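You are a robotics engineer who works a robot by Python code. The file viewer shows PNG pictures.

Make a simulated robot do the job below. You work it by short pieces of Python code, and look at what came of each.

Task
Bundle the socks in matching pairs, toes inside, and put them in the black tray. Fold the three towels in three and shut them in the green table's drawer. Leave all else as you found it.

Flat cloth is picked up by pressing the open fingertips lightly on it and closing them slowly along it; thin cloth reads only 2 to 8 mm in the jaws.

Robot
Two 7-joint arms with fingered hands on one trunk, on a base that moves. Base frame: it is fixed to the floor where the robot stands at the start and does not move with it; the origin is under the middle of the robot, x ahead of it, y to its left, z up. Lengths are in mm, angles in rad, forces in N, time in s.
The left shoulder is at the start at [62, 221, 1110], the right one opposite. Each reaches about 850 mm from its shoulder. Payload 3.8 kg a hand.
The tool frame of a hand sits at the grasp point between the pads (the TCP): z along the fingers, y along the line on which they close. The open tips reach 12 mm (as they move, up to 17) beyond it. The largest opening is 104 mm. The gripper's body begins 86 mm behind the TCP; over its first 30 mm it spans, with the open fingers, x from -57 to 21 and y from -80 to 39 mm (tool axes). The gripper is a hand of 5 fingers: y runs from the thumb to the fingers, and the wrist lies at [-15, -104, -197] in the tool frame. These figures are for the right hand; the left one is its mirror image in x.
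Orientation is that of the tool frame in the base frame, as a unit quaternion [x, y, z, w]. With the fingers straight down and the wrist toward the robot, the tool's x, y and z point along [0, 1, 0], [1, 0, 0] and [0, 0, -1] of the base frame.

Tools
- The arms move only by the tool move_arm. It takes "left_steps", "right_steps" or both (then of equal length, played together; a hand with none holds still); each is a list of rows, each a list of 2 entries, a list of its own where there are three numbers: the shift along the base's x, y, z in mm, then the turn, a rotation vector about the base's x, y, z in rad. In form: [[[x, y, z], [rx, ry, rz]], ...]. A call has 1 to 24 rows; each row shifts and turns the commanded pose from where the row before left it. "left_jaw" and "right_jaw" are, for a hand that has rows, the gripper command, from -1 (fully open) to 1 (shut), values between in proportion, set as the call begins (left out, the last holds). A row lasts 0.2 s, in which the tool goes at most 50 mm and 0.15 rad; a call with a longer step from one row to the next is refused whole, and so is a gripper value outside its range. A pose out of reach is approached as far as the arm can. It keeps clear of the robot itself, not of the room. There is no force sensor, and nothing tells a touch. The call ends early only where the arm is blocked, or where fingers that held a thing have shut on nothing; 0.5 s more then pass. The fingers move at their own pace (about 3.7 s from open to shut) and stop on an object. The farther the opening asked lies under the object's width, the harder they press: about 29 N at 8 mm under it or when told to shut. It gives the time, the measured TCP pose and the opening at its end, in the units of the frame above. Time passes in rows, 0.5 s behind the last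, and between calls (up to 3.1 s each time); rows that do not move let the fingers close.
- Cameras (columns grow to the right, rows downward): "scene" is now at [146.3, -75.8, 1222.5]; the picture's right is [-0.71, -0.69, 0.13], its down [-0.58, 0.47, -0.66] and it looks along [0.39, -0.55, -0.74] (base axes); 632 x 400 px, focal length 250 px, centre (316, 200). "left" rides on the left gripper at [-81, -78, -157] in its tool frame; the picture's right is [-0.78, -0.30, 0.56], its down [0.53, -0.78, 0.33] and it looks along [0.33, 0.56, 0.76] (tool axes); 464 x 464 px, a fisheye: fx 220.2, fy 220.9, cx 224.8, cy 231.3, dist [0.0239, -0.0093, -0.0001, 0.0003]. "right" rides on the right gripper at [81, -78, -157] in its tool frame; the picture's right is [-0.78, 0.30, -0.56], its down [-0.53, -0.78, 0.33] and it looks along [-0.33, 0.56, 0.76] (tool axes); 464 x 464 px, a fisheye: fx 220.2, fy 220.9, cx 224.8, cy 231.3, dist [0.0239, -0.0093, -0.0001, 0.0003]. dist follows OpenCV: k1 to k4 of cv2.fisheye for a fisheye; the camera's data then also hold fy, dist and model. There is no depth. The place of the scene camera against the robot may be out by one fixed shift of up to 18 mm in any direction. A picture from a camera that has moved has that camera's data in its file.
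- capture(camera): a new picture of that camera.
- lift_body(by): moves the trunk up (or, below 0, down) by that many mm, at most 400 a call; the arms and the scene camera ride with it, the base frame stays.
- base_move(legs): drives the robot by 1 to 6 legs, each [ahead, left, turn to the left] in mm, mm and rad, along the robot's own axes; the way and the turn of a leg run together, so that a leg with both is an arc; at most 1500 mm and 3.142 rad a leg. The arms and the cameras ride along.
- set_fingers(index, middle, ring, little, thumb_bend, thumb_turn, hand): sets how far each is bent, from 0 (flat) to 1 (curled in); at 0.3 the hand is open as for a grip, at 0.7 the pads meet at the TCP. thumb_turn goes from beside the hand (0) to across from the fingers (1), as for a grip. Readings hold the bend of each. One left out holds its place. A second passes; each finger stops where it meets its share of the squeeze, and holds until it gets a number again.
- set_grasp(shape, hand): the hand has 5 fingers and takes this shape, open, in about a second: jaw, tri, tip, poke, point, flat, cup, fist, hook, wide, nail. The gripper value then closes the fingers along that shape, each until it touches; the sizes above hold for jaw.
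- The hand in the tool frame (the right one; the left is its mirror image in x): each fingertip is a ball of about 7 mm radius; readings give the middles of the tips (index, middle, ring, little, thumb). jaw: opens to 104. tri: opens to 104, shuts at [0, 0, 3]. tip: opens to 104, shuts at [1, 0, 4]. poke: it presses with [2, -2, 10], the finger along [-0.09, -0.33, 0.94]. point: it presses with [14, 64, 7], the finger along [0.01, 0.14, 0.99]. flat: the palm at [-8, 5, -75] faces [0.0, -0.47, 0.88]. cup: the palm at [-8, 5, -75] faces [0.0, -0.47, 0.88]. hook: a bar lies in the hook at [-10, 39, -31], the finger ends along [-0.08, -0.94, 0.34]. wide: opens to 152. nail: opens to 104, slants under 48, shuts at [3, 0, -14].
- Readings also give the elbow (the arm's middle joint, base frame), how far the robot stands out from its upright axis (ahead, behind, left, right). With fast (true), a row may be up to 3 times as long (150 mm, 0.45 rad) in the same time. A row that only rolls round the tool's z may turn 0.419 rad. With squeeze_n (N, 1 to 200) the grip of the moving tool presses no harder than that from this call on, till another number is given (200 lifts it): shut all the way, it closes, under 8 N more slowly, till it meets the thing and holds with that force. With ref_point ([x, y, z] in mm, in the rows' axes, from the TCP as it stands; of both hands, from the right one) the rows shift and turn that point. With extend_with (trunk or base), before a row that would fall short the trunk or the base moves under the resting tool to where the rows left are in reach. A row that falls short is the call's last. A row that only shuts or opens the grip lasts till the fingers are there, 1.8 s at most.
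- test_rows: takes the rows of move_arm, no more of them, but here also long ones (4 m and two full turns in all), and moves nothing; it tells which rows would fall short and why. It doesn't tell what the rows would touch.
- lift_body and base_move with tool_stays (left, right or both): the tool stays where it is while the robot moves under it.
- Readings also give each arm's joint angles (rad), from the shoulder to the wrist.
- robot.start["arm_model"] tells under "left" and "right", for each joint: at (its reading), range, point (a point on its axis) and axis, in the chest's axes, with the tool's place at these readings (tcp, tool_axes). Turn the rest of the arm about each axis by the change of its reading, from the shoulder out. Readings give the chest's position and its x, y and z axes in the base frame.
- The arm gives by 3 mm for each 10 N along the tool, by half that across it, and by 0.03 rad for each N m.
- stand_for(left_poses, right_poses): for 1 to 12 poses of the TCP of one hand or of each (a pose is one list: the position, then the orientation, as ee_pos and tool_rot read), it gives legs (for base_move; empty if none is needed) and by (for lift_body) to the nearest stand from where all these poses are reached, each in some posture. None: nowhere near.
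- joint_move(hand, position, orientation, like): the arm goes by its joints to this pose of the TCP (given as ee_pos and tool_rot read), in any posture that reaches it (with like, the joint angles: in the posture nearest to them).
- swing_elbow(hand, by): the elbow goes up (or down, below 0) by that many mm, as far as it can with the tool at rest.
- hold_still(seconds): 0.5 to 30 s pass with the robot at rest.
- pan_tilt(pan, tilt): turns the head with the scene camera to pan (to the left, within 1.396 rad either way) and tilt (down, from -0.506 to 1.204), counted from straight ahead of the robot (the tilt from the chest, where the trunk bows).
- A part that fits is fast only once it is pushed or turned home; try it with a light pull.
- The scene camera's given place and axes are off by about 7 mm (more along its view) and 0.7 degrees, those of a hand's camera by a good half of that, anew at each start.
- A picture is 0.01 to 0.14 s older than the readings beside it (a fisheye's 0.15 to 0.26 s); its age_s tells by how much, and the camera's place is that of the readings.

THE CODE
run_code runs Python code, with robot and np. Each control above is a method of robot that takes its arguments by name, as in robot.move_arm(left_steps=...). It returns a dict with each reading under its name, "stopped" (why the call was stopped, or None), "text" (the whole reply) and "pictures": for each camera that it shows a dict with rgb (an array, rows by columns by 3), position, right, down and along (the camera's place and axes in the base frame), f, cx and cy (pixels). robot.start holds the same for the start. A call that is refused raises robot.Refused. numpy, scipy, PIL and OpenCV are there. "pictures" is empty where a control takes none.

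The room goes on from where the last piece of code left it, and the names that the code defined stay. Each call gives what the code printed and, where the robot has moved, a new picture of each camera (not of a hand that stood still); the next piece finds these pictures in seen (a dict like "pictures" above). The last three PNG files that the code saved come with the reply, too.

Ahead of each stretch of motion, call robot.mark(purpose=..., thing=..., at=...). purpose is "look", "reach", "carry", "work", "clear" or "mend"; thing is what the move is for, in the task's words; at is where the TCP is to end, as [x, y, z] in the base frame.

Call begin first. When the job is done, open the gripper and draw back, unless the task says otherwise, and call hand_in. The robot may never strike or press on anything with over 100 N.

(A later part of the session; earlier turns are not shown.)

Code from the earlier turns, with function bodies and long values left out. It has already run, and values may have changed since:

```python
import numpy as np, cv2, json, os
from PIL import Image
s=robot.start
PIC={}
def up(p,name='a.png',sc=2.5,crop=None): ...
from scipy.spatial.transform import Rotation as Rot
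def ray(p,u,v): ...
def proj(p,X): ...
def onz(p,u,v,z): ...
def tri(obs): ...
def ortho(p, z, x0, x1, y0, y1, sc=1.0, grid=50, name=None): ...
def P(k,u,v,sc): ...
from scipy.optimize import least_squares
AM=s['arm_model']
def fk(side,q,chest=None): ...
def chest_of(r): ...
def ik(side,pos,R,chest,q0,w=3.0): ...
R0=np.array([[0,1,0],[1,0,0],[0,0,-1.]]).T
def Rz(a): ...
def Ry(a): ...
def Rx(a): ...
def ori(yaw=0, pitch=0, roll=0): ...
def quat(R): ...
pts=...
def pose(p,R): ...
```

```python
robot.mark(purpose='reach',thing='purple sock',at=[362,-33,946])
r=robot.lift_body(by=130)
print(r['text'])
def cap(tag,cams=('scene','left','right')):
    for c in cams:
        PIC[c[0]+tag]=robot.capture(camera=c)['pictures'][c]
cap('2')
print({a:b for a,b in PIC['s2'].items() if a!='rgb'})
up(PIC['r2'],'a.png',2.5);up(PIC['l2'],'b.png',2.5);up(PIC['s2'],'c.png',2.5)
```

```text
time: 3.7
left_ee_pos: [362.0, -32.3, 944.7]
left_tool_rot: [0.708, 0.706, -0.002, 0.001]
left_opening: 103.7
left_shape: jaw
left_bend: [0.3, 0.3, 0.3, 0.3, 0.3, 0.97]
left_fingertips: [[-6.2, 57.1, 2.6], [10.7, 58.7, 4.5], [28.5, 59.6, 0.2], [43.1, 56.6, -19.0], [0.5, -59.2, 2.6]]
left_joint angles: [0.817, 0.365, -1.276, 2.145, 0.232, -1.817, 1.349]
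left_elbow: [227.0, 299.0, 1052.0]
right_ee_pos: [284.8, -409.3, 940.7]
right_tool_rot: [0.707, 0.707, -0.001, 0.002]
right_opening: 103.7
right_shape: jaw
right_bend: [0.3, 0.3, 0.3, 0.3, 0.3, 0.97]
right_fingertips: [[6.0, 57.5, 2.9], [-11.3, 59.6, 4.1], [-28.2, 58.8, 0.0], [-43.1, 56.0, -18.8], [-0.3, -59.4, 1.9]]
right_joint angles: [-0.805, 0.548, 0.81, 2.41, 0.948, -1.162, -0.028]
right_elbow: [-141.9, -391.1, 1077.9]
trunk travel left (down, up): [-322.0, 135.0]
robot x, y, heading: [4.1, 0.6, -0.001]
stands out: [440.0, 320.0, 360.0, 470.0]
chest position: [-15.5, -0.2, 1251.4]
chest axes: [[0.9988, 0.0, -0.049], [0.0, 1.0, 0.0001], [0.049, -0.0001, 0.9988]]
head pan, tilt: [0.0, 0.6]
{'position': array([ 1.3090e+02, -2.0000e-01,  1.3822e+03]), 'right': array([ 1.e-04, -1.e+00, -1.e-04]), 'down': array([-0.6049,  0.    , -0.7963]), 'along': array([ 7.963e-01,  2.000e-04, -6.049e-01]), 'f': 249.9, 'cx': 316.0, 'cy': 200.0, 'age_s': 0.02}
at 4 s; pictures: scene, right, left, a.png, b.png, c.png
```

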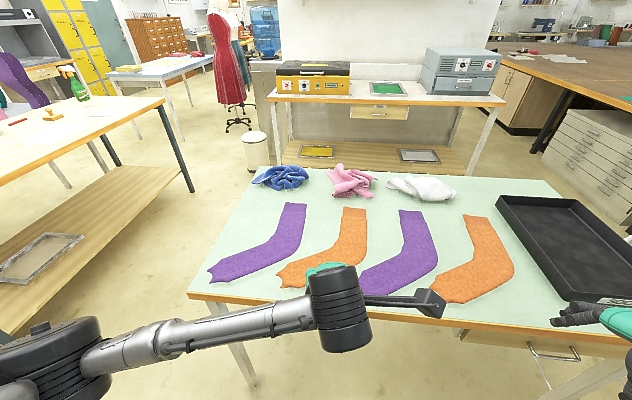

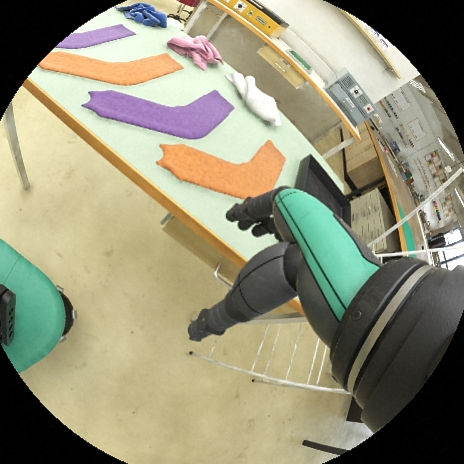

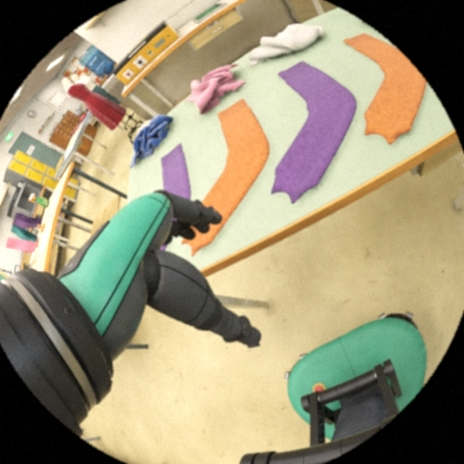

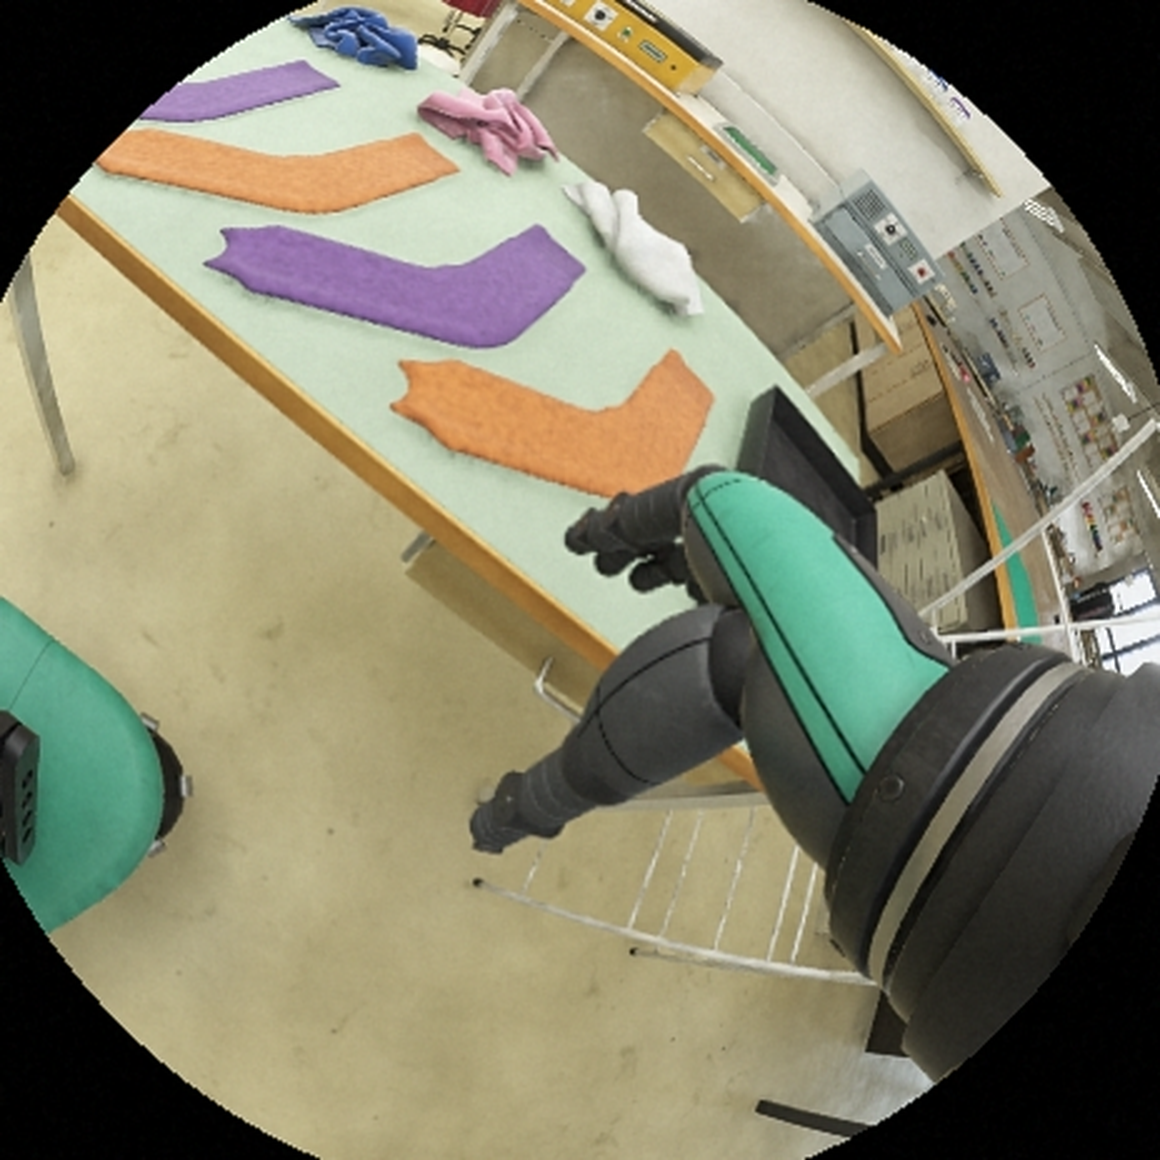

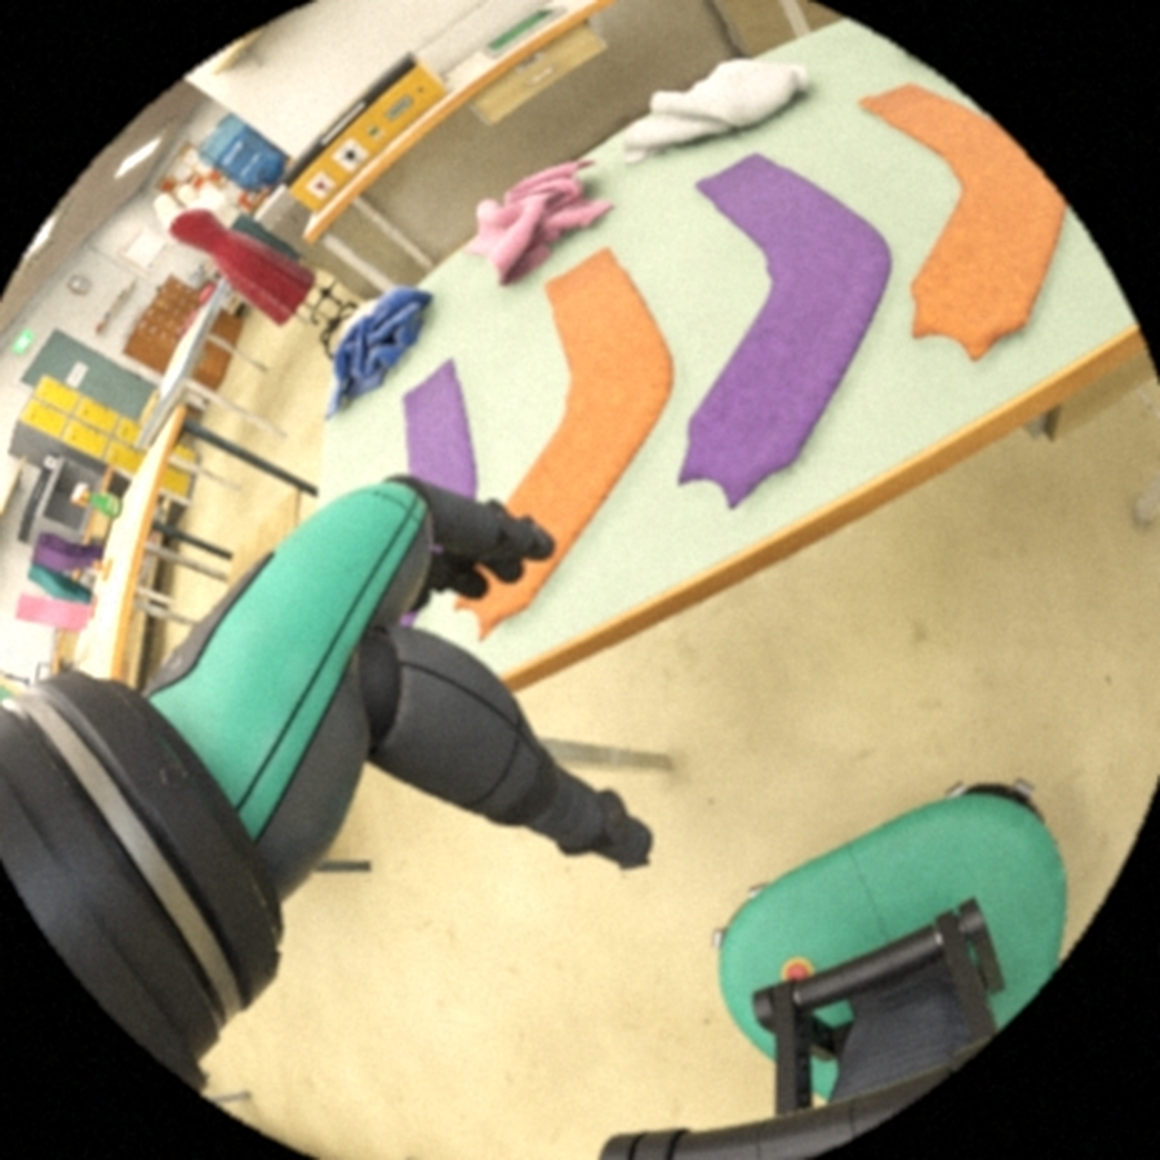

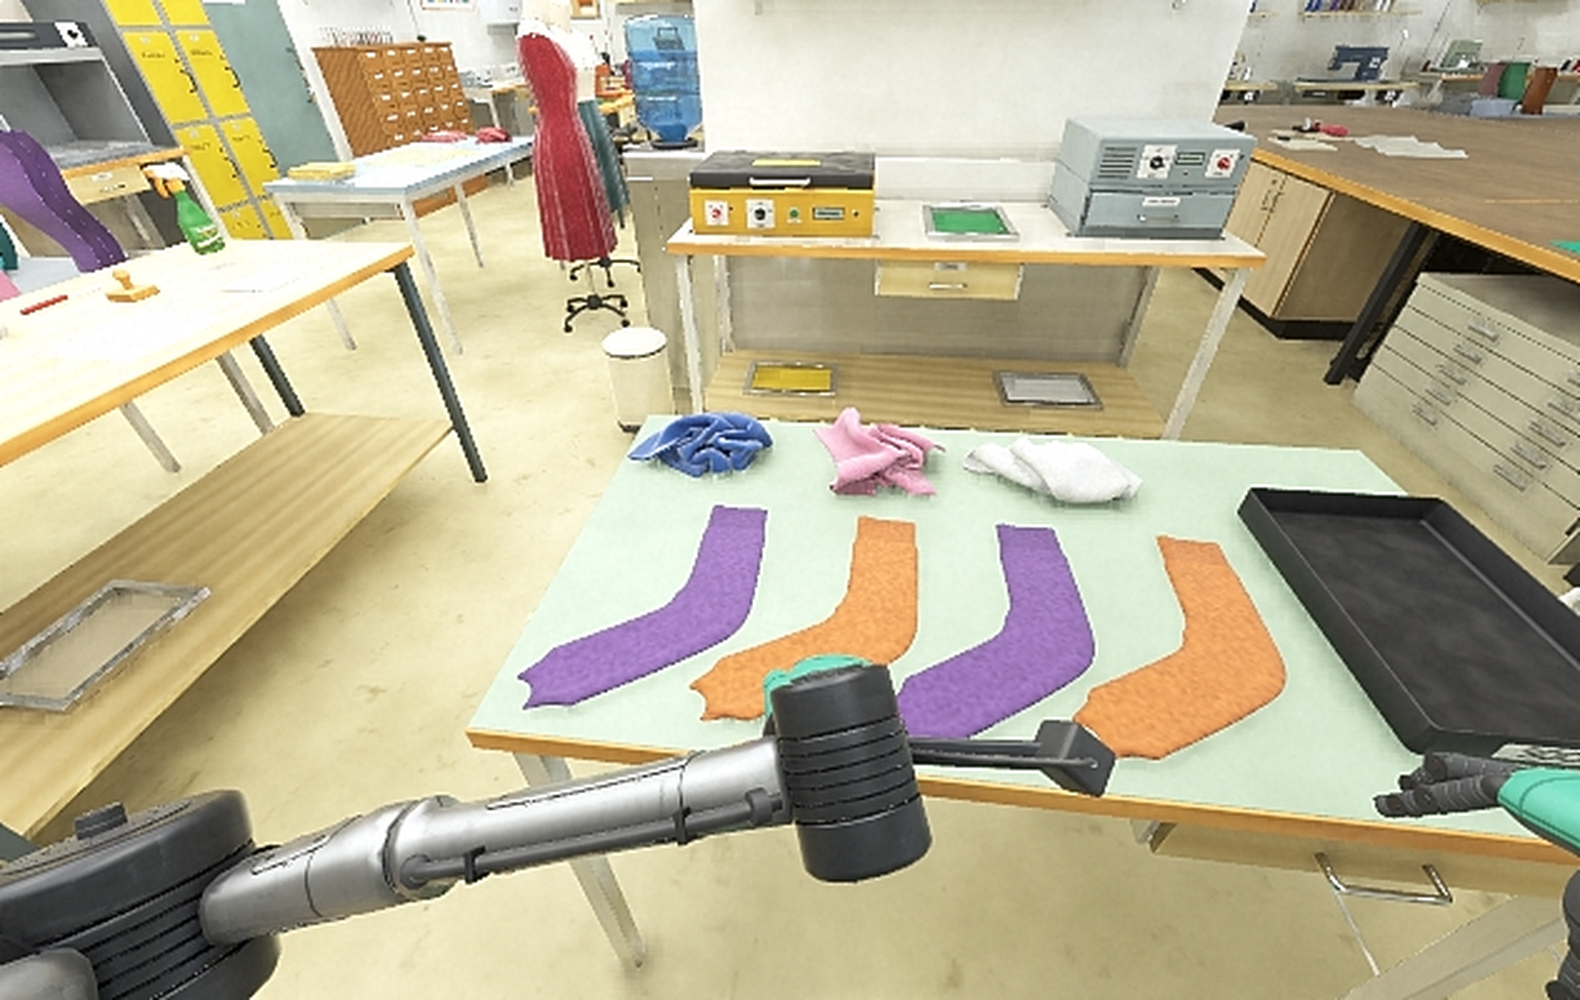

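```python
OBS={
'p3a':[('s1',903,567,2.5),('s0',366,568,2.5),('r0',310,100,3),('l0',692,442,3),('r2',220,229,2.5),('l2',679,485,2.5)],
'p3b':[('s1',935,608,2.5),('s0',420,588,2.5),('r0',285,131,3),('l0',768,463,3),('r2',204,263,2.5),('l2',732,508,2.5)],
'o4a':[('s1',1139,579,2.5),('s0',601,460,2.5),('r0',575,275,3),('l0',1062,208,3),('r2',399,361,2.5),('l2',915,336,2.5)],
'o4b':[('s1',1184,623,2.5),('s0',648,478,2.5),('r0',569,325,3),('l0',1168,229,3),('r2',390,406,2.5),('l2',976,360,2.5)],
'p3l':[('s1',1038,365,2.5),('s0',433,298,2.5),('r0',730,168,3),('l0',764,102,3),('r2',539,224,2.5),('l2',696,185,2.5),('s2',997,524,2.5)],
'p3r':[('s1',1110,370,2.5),('s0',507,285,2.5),('r0',792,230,3),('l0',845,60,3),('r2',586,269,2.5),('l2',756,152,2.5),('s2',1054,528,2.5)],
'o2l':[('s1',873,357,2.5),('s0',216,351,2.5),('l0',563,238,3),('r2',416,132,2.5),('l2',546,284,2.5),('s2',860,516,2.5)],
'o2r':[('s1',940,364,2.5),('s0',317,335,2.5),('l0',645,187,3),('r0',622,97,3),('r2',459,170,2.5),('l2',609,247,2.5),('s2',915,522,2.5)],
'o4l':[('s1',1233,377,2.5),('s0',613,255,2.5),('r0',907,338,3),('r2',672,348,2.5),('l2',860,103,2.5),('s2',1157,537,2.5)],
'o4r':[('s1',1310,385,2.5),('s0',673,249,2.5),('r0',959,403,3),('r2',715,398,2.5),('l2',912,83,2.5),('s2',1221,544,2.5)],
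'p1l':[('s1',696,346,2.5),('l0',388,401,3),('r2',304,60,2.5),('l2',403,398,2.5),('s2',714,505,2.5)],
'p1r':[('s1',760,351,2.5),('l0',444,351,3),('r2',341,86,2.5),('l2',452,358,2.5),('s2',767,509,2.5)],
'o2a':[('s1',663,543,2.5),('l2',455,606,2.5),('s2',689,686,2.5)],
'o2b':[('s1',680,582,2.5),('l2',482,640,2.5),('s2',702,720,2.5)],
'p1a':[('s1',451,533,2.5),('s2',518,677,2.5)],
'p1b':[('s1',458,568,2.5),('s2',524,709,2.5)],
}
CAL={'s':np.zeros(9),'l':np.zeros(6),'r':np.zeros(6)}
def corr(p,k,c=None,hd=0.0):
    c=CAL[k] if c is None else c
    R=np.array([p['right'],p['down'],p['along']]).T
    q=dict(p);q['position']=np.array(p['position'])+R@c[:3]
    if k=='s': q['position']=q['position']+Rz(hd)@c[6:9]
    R=R@Rot.from_rotvec(c[3:6]).as_matrix();q['right'],q['down'],q['along']=R.T
    return q
names=list(OBS)
def res(x):
    C={'s':x[:9],'l':x[9:15],'r':x[15:21]};z=x[21];out=[]
    cams={k:corr(PIC[k],k[0],C[k[0]]) for k in('s0','s1','s2','l0','l2','r0','r2')}
    for i,n in enumerate(names):
        X=x[22+3*i:25+3*i]
        for k,u,v,sc in OBS[n]: out+=list((proj(cams[k],X)[0]-[u/sc-.5,v/sc-.5])/0.7)
        out.append((X[2]-z)/2)
    out+=list(x[:3]/[4,4,7])+list(x[3:6]/.008)+list(x[6:9]/9)
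    for o in(9,15): out+=list(x[o:o+3]/3.5)+list(x[o+3:o+6]/.006)
    return np.array(out)
x0=np.r_[np.zeros(21),803,np.concatenate([onz(*P(*OBS[n][0]),803) for n in names])]
o=least_squares(res,x0,loss='soft_l1',x_scale='jac')
print(np.sqrt(np.mean(o.fun**2)));print(o.x[:22].round(4))
cov=np.linalg.inv(o.jac.T@o.jac);print(np.sqrt(np.diag(cov))[:22].round(4))
for i,n in enumerate(names): print(n,o.x[22+3*i:25+3*i].round(1))
CAL={'s':o.x[:9],'l':o.x[9:15],'r':o.x[15:21]}
# robot's knee
print(tri([P('l0',868,1222,3),P('l2',762,1008,2.5)]))
```

```text
0.661369815093547
[ 7.032000e-01  8.070000e-02  7.156500e+00 -4.700000e-03 -1.510000e-02
 -7.000000e-04 -6.903200e+00  4.956000e-01 -1.188500e+01 -8.882000e-01
 -8.821000e-01  5.548400e+00 -9.400000e-03 -8.000000e-04  3.500000e-03
  2.118700e+00  1.256600e+00 -3.763500e+00 -4.700000e-03  3.000000e-04
  3.700000e-03  8.018175e+02]
[2.2614e+00 3.3341e+00 3.4473e+00 4.0000e-03 4.5000e-03 3.4000e-03
 3.9581e+00 3.7289e+00 6.8836e+00 2.8620e+00 2.8338e+00 4.6605e+00
 4.1000e-03 3.4000e-03 4.2000e-03 3.2345e+00 2.8874e+00 4.3645e+00
 4.3000e-03 3.4000e-03 4.1000e-03 4.3127e+00]
p3a [511.6 -84.9 800.9]
p3b [ 473.  -105.4  800.3]
o4a [ 500.8 -276.5  801.1]
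o4b [ 458.2 -294.   802.2]
p3l [ 811.9 -277.   803.4]
p3r [ 801.1 -353.5  802.1]
o2l [830.  -85.8 803.1]
o2r [ 812.1 -162.2  801.8]
o4l [ 786.2 -488.6  803.1]
o4r [ 769.7 -564.7  802.8]
p1l [858.1 127.5 801.4]
p1r [846.2  49.5 800.4]
o2a [539.8 118.9 801.1]
o2b [496.8  99.4 802. ]
p1a [549.5 308.2 801.9]
p1b [510.  287.  801.8]
(array([123.1, 122. , 456. ]), [19.0, 19.0])
at 4 s; pictures: none, as the robot has not moved
```

```python
def C(k,hd=None):
    p=PIC[k];return corr(p,k[0],hd=p.get('hd',0.0) if hd is None else hd)
def Q(k,u,v,sc=1): return (C(k),u/sc-.5,v/sc-.5)
for n,a in {'FL':('s2',467,731,2.5),'BL':('s2',649,415,2.5),'BR':('s2',1359,451,2.5),'FR':('s0',1044,324,2.5),'F':('s2',1400,820,2.5)}.items():
    print(n,onz(*Q(*a),800).round(0))
print('handle L corner',tri([Q('s2',1338,890,2.5),Q('r2',536,688,2.5)]))
print('handle L root',tri([Q('s2',1319,856,2.5),Q('r2',549,660,2.5)]))
print('drawer BL',tri([Q('s2',1152,851,2.5),Q('r2',404,573,2.5),Q('l2',1053,440,2.5),Q('s1',1217,733,2.5),Q('s0',727,544,2.5),Q('r0',558,610,3),Q('l0',1296,408,3)]))
print('FL leg foot',onz(*Q('s2',637,966,2.5),0),'FR leg foot',onz(*Q('s0',872,634,2.5),0))
for a in [('l2',620,1138,2.5),('l2',800,1112,2.5),('l2',980,1042,2.5),('l0',680,1350,3),('l0',1000,1298,3),('l0',1230,1197,3)]:
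    o_,d=ray(*Q(*a));print(a,[(o_+d*(x-o_[0])/d[0]).round(0) for x in(150,100,50,0)])
print('base front',onz(*Q('l2',850,845,2.5),200),onz(*Q('l2',718,940,2.5),60),onz(*Q('l2',1025,785,2.5),60))
ortho(C('s2'),800,350,1200,-950,450,1.1,100,'a.png');
```

```text
FL [485. 337. 800.]
BL [1125.  276.  800.]
BR [1004. -915.  800.]
FR [ 367. -845.  800.]
F [ 404. -532.  800.]
handle L corner (array([ 388.3, -523.8,  690.3]), [0.4, 0.4])
handle L root (array([ 420.8, -528.2,  687. ]), [0.6, 0.6])
drawer BL (array([ 435.6, -377.9,  658.3]), [2.1, 3.5, 1.9, 2.2, 3.6, 1.3, 3.2])
FL leg foot [514.86860402 298.30893482   0.        ] FR leg foot [ 400.65556541 -812.0274172     0.        ]
('l2', 620, 1138, 2.5) [array([150.,  91., 837.]), array([100., 163., 742.]), array([ 50., 236., 647.]), array([  0., 309., 552.])]
('l2', 800, 1112, 2.5) [array([150., -12., 838.]), array([100.,  24., 744.]), array([ 50.,  59., 649.]), array([  0.,  95., 555.])]
('l2', 980, 1042, 2.5) [array([ 150., -100.,  831.]), array([100., -96., 734.]), array([ 50., -92., 637.]), array([  0., -88., 540.])]
('l0', 680, 1350, 3) [array([150., 146., 682.]), array([100., 239., 576.]), array([ 50., 333., 471.]), array([  0., 426., 366.])]
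('l0', 1000, 1298, 3) [array([150., -24., 682.]), array([100.,   8., 577.]), array([ 50.,  39., 472.]), array([  0.,  71., 367.])]
('l0', 1230, 1197, 3) [array([ 150., -126.,  677.]), array([ 100., -132.,  570.]), array([  50., -137.,  464.]), array([   0., -143.,  357.])]
base front [227.25917945  -1.01072162 200.        ] [147.69524766 311.71284227  60.        ] [ 152.21883965 -304.29152774   60.        ]
at 4 s; pictures: a.png
```

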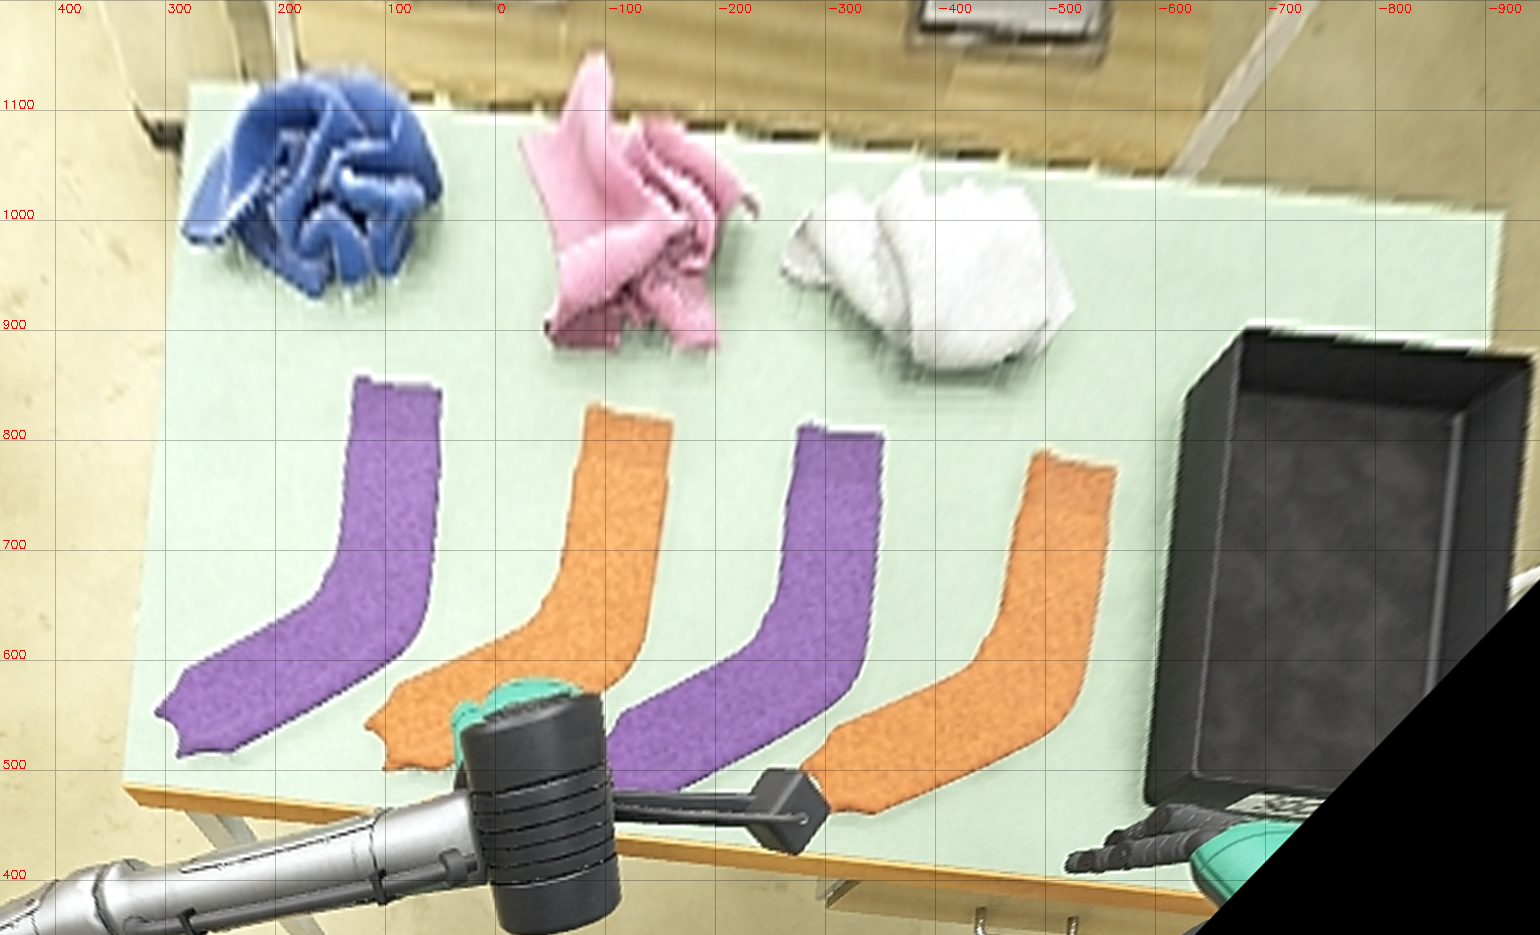

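```python
from scipy.spatial.transform import Slerp
from scipy.interpolate import CubicSpline, PchipInterpolator
TH=-0.0995; RT=Rz(TH); ZT=800.
def W(p): return RT@np.array(p,float)      # table frame -> base frame
def T(p): return RT.T@np.array(p,float)    # base frame -> table frame
ST={'r':r}; CMD={}; TIPS=[]
def meas(sd):
    r=ST['r'];return T(r[sd+'_ee_pos']),RT.T@Rot.from_quat(r[sd+'_tool_rot']).as_matrix()
def sync(sides=('left','right')):
    for sd in sides: CMD[sd]=meas(sd)
def ypr(R):
    a=Rot.from_matrix(R@R0.T).as_euler('ZYX');return np.array([a[0],-a[1],a[2]])
def tips(sd):
    p,R=meas(sd);return np.array(ST['r'][sd+'_fingertips'])@R.T+p
def show():
    r=ST['r'];x,y,h=r['robot x, y, heading']
    print('t',r['time'],'stopped',r['stopped'],'robot(T)',T([x,y,0])[:2].round(0),round(h-TH,3),'chest',r['chest position'],'out',r['stands out'])
    for sd in('left','right'):
        p,R=meas(sd)
        print(sd,p.round(1),'ypr',ypr(R).round(3),'err',(p-CMD[sd][0]).round(1),'open',r[sd+'_opening'],'bend',r[sd+'_bend'],'tipz',(tips(sd)[:,2]-7).round(1),'q',r[sd+'_joint angles'],'elb',T(r[sd+'_elbow']).round(0))
def upd(r,resync=False):
    ST['r']=r
    for sd in('left','right'): TIPS.append((sd,r[sd+'_shape'],r[sd+'_opening'],r[sd+'_fingertips']))
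    if resync: sync()
    return r
def jaw(o): return float(np.clip(1-2*o/104,-1,1))
def path(sd,wps,n=None,v=42,w=.125,ease=True,start=None,lin=False):
    """wps: list of (pos,R) in table frame. returns list of poses (without the start)"""
    pts=[start or CMD[sd]]+[(np.array(p,float),R) for p,R in wps]
    for i in range(1,len(pts)):
        if pts[i][1] is None: pts[i]=(pts[i][0],pts[i-1][1])
    Ps=np.array([p for p,_ in pts]);Rs=Rot.from_matrix(np.array([R for _,R in pts]))
    d=np.maximum(np.maximum(np.linalg.norm(np.diff(Ps,axis=0),axis=1)/v,(Rs[1:]*Rs[:-1].inv()).magnitude()/w),1e-3)
    t=np.r_[0,np.cumsum(d)]
    f=(lambda x:np.array([np.interp(x,t,Ps[:,k]) for k in range(3)]).T) if lin or len(t)<3 else PchipInterpolator(t,Ps)
    sl=Slerp(t,Rs);tt=np.linspace(0,t[-1],400)
    dd=np.maximum(np.linalg.norm(np.diff(f(tt),axis=0),axis=1)/v,(sl(tt[1:])*sl(tt[:-1]).inv()).magnitude()/w)+1e-9
    ss=np.r_[0,np.cumsum(dd)]
    if n is None: n=int(np.ceil(ss[-1]+(1.4 if ease else 0)))
    wt=np.ones(n)
    if ease and n>=4: wt[[0,-1]]=.5;wt[[1,-2]]=.8
    tq=np.clip(np.interp(np.cumsum(wt)/wt.sum()*ss[-1],ss,tt),0,t[-1])
    return list(zip(f(tq),sl(tq).as_matrix()))
def rows_of(sd,poses,start=None):
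    p0,Ra=start or CMD[sd];out=[]
    for p,R in poses:
        out.append([[round(float(x),2) for x in W(p-p0)],[round(float(x),5) for x in W(Rot.from_matrix(R@Ra.T).as_rotvec())]]);p0,Ra=p,R
    return out
def pad(L,Rr):
    if L and Rr:
        n=max(len(L),len(Rr));L=L+[L[-1]]*(n-len(L));Rr=Rr+[Rr[-1]]*(n-len(Rr))
    return L,Rr
def test(L=None,Rr=None,quiet=False):
    L,Rr=pad(L,Rr);kw={}
    for sd,ps in(('left',L),('right',Rr)):
        if ps:
            idx=np.unique(np.round(np.linspace(0,len(ps)-1,min(24,len(ps)))).astype(int))
            kw[sd+'_steps']=rows_of(sd,[ps[i] for i in idx])
    t=robot.test_rows(**kw);bad={k:v for k,v in t.items() if 'short' in k or 'block' in k}
    if not quiet: print('test:',bad or t['text'].split('\n')[0][:120])
    return not bad
def go(L=None,Rr=None,lo=None,ro=None,check=True,**kw):
    L,Rr=pad(L,Rr);n=len(L or Rr)
    if check and not test(L,Rr,quiet=True):
        test(L,Rr);raise RuntimeError('not reachable')
    for i in range(0,n,24):
        a=dict(kw)
        for sd,ps,o in(('left',L,lo),('right',Rr,ro)):
            if ps:
                a[sd+'_steps']=rows_of(sd,ps[i:i+24])
                if o is not None: a[sd+'_jaw']=jaw(o)
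        r=robot.move_arm(**a);upd(r)
        for sd,ps in(('left',L),('right',Rr)):
            if ps: CMD[sd]=ps[i:i+24][-1]
        if r['stopped']:
            print('STOPPED',r['stopped']);show();sync();raise RuntimeError('stopped')
    return r
def both(wl,wr,**k):
    n=max(len(path('left',wl,**k)),len(path('right',wr,**k)))
    return path('left',wl,n=n,**k),path('right',wr,n=n,**k)
def mark(purpose,thing,at): robot.mark(purpose=purpose,thing=thing,at=[float(round(x)) for x in W(at)])
def cap(tag,cams=('scene','left','right')):
    for c in cams:
        p=dict(robot.capture(camera=c)['pictures'][c]);p['hd']=ST['r']['robot x, y, heading'][2];PIC[c[0]+tag]=p
def CT(k):
    q=C(k)
    for a in('position','right','down','along'): q[a]=T(q[a])
    return q
def QT(k,u,v,sc=1): return (CT(k),u/sc-.5,v/sc-.5)
def drive(u,v,h,**kw):
    x,y,hd=ST['r']['robot x, y, heading'];d=Rz(-hd)@(W([u,v,0])-[x,y,0])
    return upd(robot.base_move(legs=[[float(d[0]),float(d[1]),float(h+TH-hd)]],**kw),True)
def chestT():
    r=ST['r'];return T(r['chest position']),[T(a) for a in r['chest axes']]
sync()
mark('reach','purple sock',[585,60,945])
upd(robot.pan_tilt(pan=0.0,tilt=0.95))
r=drive(225,60,0.1);show()
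cap('3')
ortho(CT('s3'),803,400,1150,-850,450,1.2,50,'a.png');up(PIC['l3'],'b.png',2.5)
```

```text
t 7.0 stopped None robot(T) [220.  62.] 0.108 chest [213.8, 38.1, 1251.0] out [440.0, 380.0, 370.0, 470.0]
left [587.   65.5 944.8] ypr [ 0.102 -0.004 -0.007] err [0. 0. 0.] open 103.7 bend [0.3, 0.3, 0.3, 0.3, 0.3, 0.97] tipz [935.  933.  937.1 956.3 935.4] q [0.82, 0.365, -1.276, 2.145, 0.232, -1.82, 1.351] elb [ 416.  380. 1053.]
right [ 549.6 -316.9  941.5] ypr [ 0.105 -0.001 -0.004] err [0. 0. 0.] open 103.7 bend [0.3, 0.3, 0.3, 0.3, 0.3, 0.97] tipz [931.5 930.4 934.5 953.4 932.7] q [-0.805, 0.55, 0.812, 2.412, 0.951, -1.164, -0.026] elb [ 121. -345. 1078.]
at 7 s; pictures: scene, right, left, a.png, b.png
```

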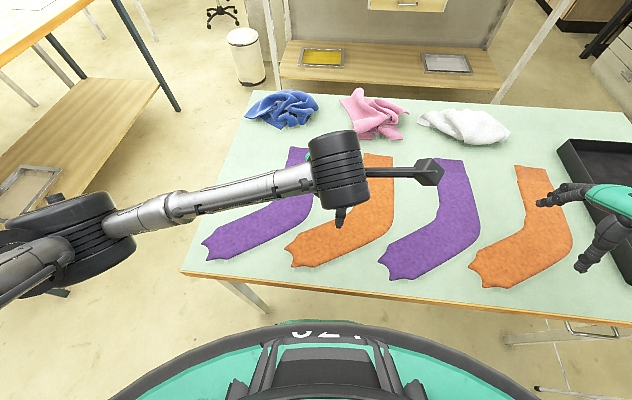

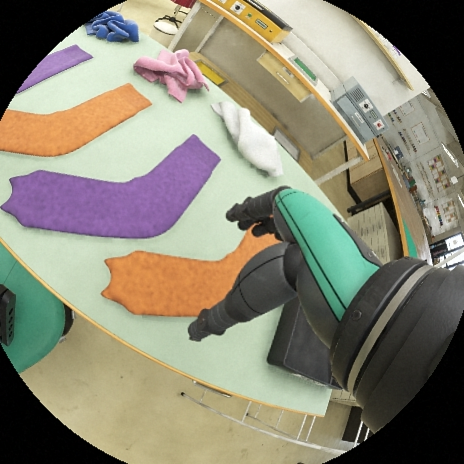

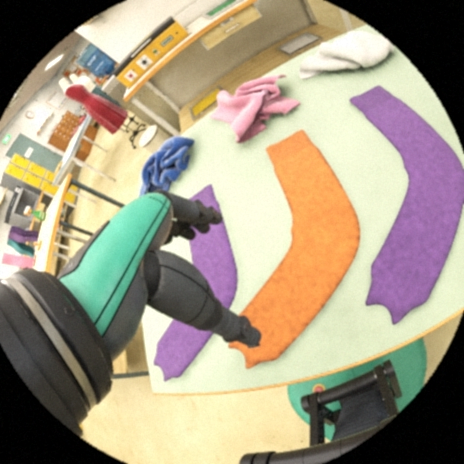

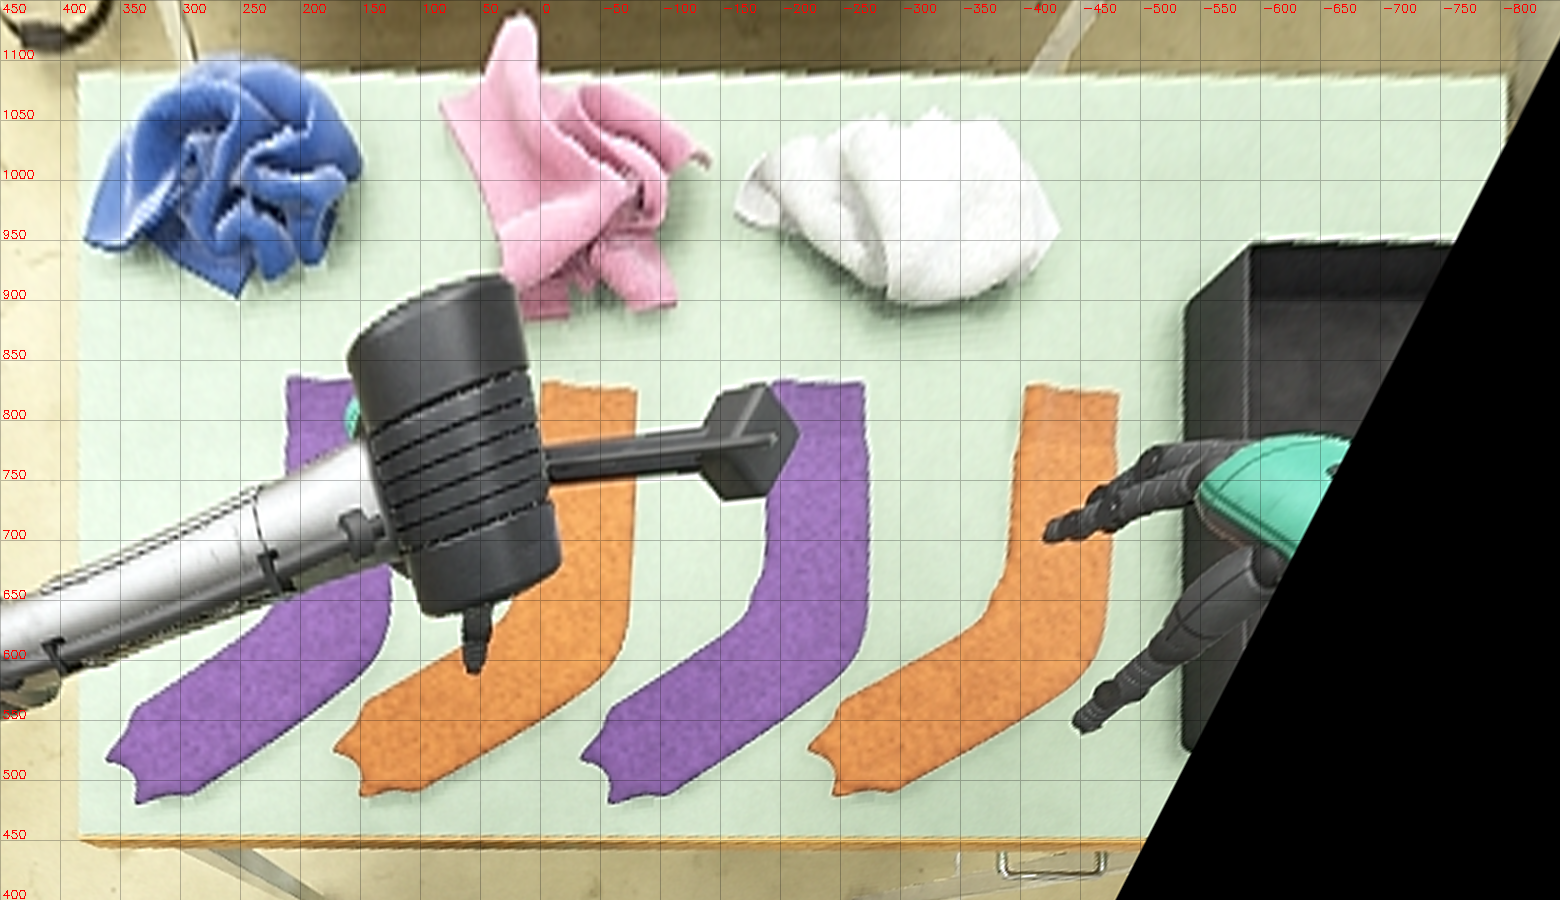

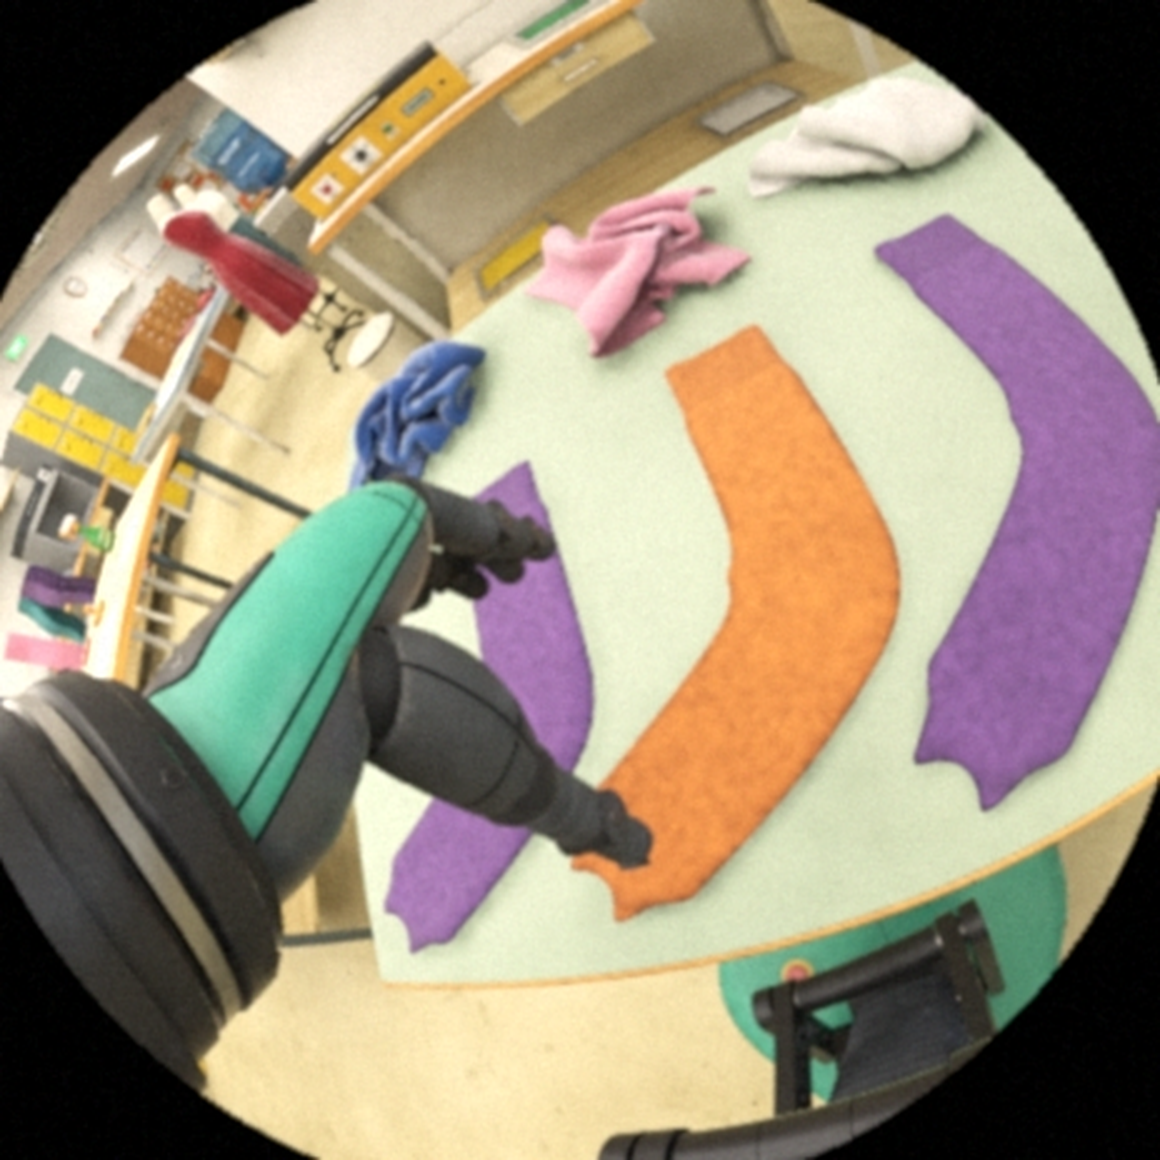

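```python
gl=np.array([524,311,860.]);gr=np.array([792,172,860.])
L,Rr=both([(gl+[0,-40,60],ori(-0.8)),(gl,ori(-0.99))],[([690,-60,940],ori(0.15)),(gr+[-10,-30,50],ori(0.15)),(gr,ori(0.15))])
print(len(L));test(L,Rr)
# also check the final descent and the later placing
print(test(L+[(gl-[0,0,48],ori(-.99)),(gl+[0,0,150],ori(-.99)),(gl+[0,-395,150],ori(-.99)),(gl+[0,-395,-40],ori(-.99))],Rr+[(gr-[0,0,48],ori(.15)),(gr+[0,0,150],ori(.15)),(gr+[0,-403,150],ori(.15)),(gr+[0,-403,-40],ori(.15))]))
for sd,p,R in(('left',gl-[0,0,48],ori(-.99)),('right',gr-[0,0,48],ori(.15)),('left',gl+[0,-395,-40],ori(-.99))):
    q,e=ik(sd,p,R,chestT(),ST['r'][sd+'_joint angles'],w=.5);print(sd,q.round(2),round(e,1))
```

```text
16
test: every row is in reach
test: every row is in reach
True
left [ 0.57  1.37 -1.23  2.06  1.41 -0.48 -0.58] 0.0
right [ 0.54 -0.36 -0.3   1.04 -0.43 -1.02  0.46] 0.0
left [ 0.85  0.21 -1.6   1.78  0.45 -0.99  0.6 ] 0.0
at 7 s; pictures: scene
```

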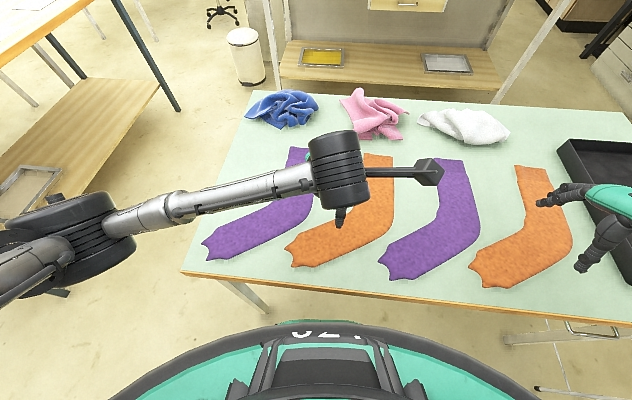

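```python
mark('reach','purple sock',gl)
L,Rr=both([(gl+[0,-40,60],ori(-0.8)),(gl-[0,0,15],ori(-0.99))],[([690,-60,940],ori(0.15)),(gr+[-10,-30,50],ori(0.15)),(gr-[0,0,15],ori(0.15))])
go(L,Rr,lo=52,ro=52);show()
for sd in('left','right'): print(ST['r'][sd+'_fingertips'],tips(sd).round(0))
cap('4')
def over(k,name,sc=2.5,pts=None,crop=None):
    c=CT(k);im=cv2.resize(c['rgb'],None,fx=sc,fy=sc,interpolation=cv2.INTER_CUBIC)
    allp=[(p,(255,0,0)) for sd in('left','right') for p in tips(sd)]+[(p,(0,0,255)) for p in (pts if pts is not None else [])]
    for p,col in allp:
        u,v=(proj(c,p)[0]+.5)*sc
        if abs(u)<1e4 and abs(v)<1e4: cv2.circle(im,(int(u),int(v)),3,col,-1)
    if crop: im=im[int(crop[1]*sc):int(crop[3]*sc),int(crop[0]*sc):int(crop[2]*sc)]
    Image.fromarray(im).save(name)
dn=[np.r_[p[:2],803] for sd in('left','right') for p in tips(sd)]
over('l4','a.png',pts=dn);over('r4','b.png',pts=dn);over('s4','c.png',pts=dn)
```

```text
t 11.4 stopped None robot(T) [219.  62.] 0.108 chest [209.9, 37.2, 1251.3] out [640.0, 380.0, 580.0, 320.0]
left [521.4 309.4 845.6] ypr [-0.989  0.006  0.001] err [-2.6 -1.6  0.6] open 51.6 bend [0.5, 0.5, 0.5, 0.5, 0.5, 1.0] tipz [835.3 834.7 839.4 850.6 835.5] q [0.639, 1.436, -1.237, 2.143, 1.456, -0.51, -0.559] elb [ 238.  570. 1199.]
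right [789.7 170.2 845.9] ypr [0.148 0.001 0.001] err [-2.3 -1.8  0.9] open 51.6 bend [0.5, 0.5, 0.5, 0.5, 0.5, 1.0] tipz [835.8 835.1 839.7 851.5 835.7] q [0.778, -0.017, -0.894, 1.134, 0.079, -1.178, 0.831] elb [ 472. -109. 1045.]
[[-6.6, 32.3, 3.5], [11.1, 33.1, 4.1], [27.7, 34.9, -0.6], [41.1, 34.8, -11.8], [-0.2, -33.8, 2.9]] [[534. 279. 842.]
 [549. 288. 842.]
 [564. 296. 846.]
 [575. 303. 858.]
 [503. 338. 842.]]
[[5.7, 32.5, 3.2], [-11.0, 33.4, 3.8], [-27.7, 33.7, -0.8], [-42.7, 35.7, -12.6], [-0.3, -33.3, 3.2]] [[821. 181. 843.]
 [824. 164. 842.]
 [827. 148. 847.]
 [831. 133. 858.]
 [757. 165. 843.]]
at 11 s; pictures: scene, right, left, a.png, b.png, c.png
```

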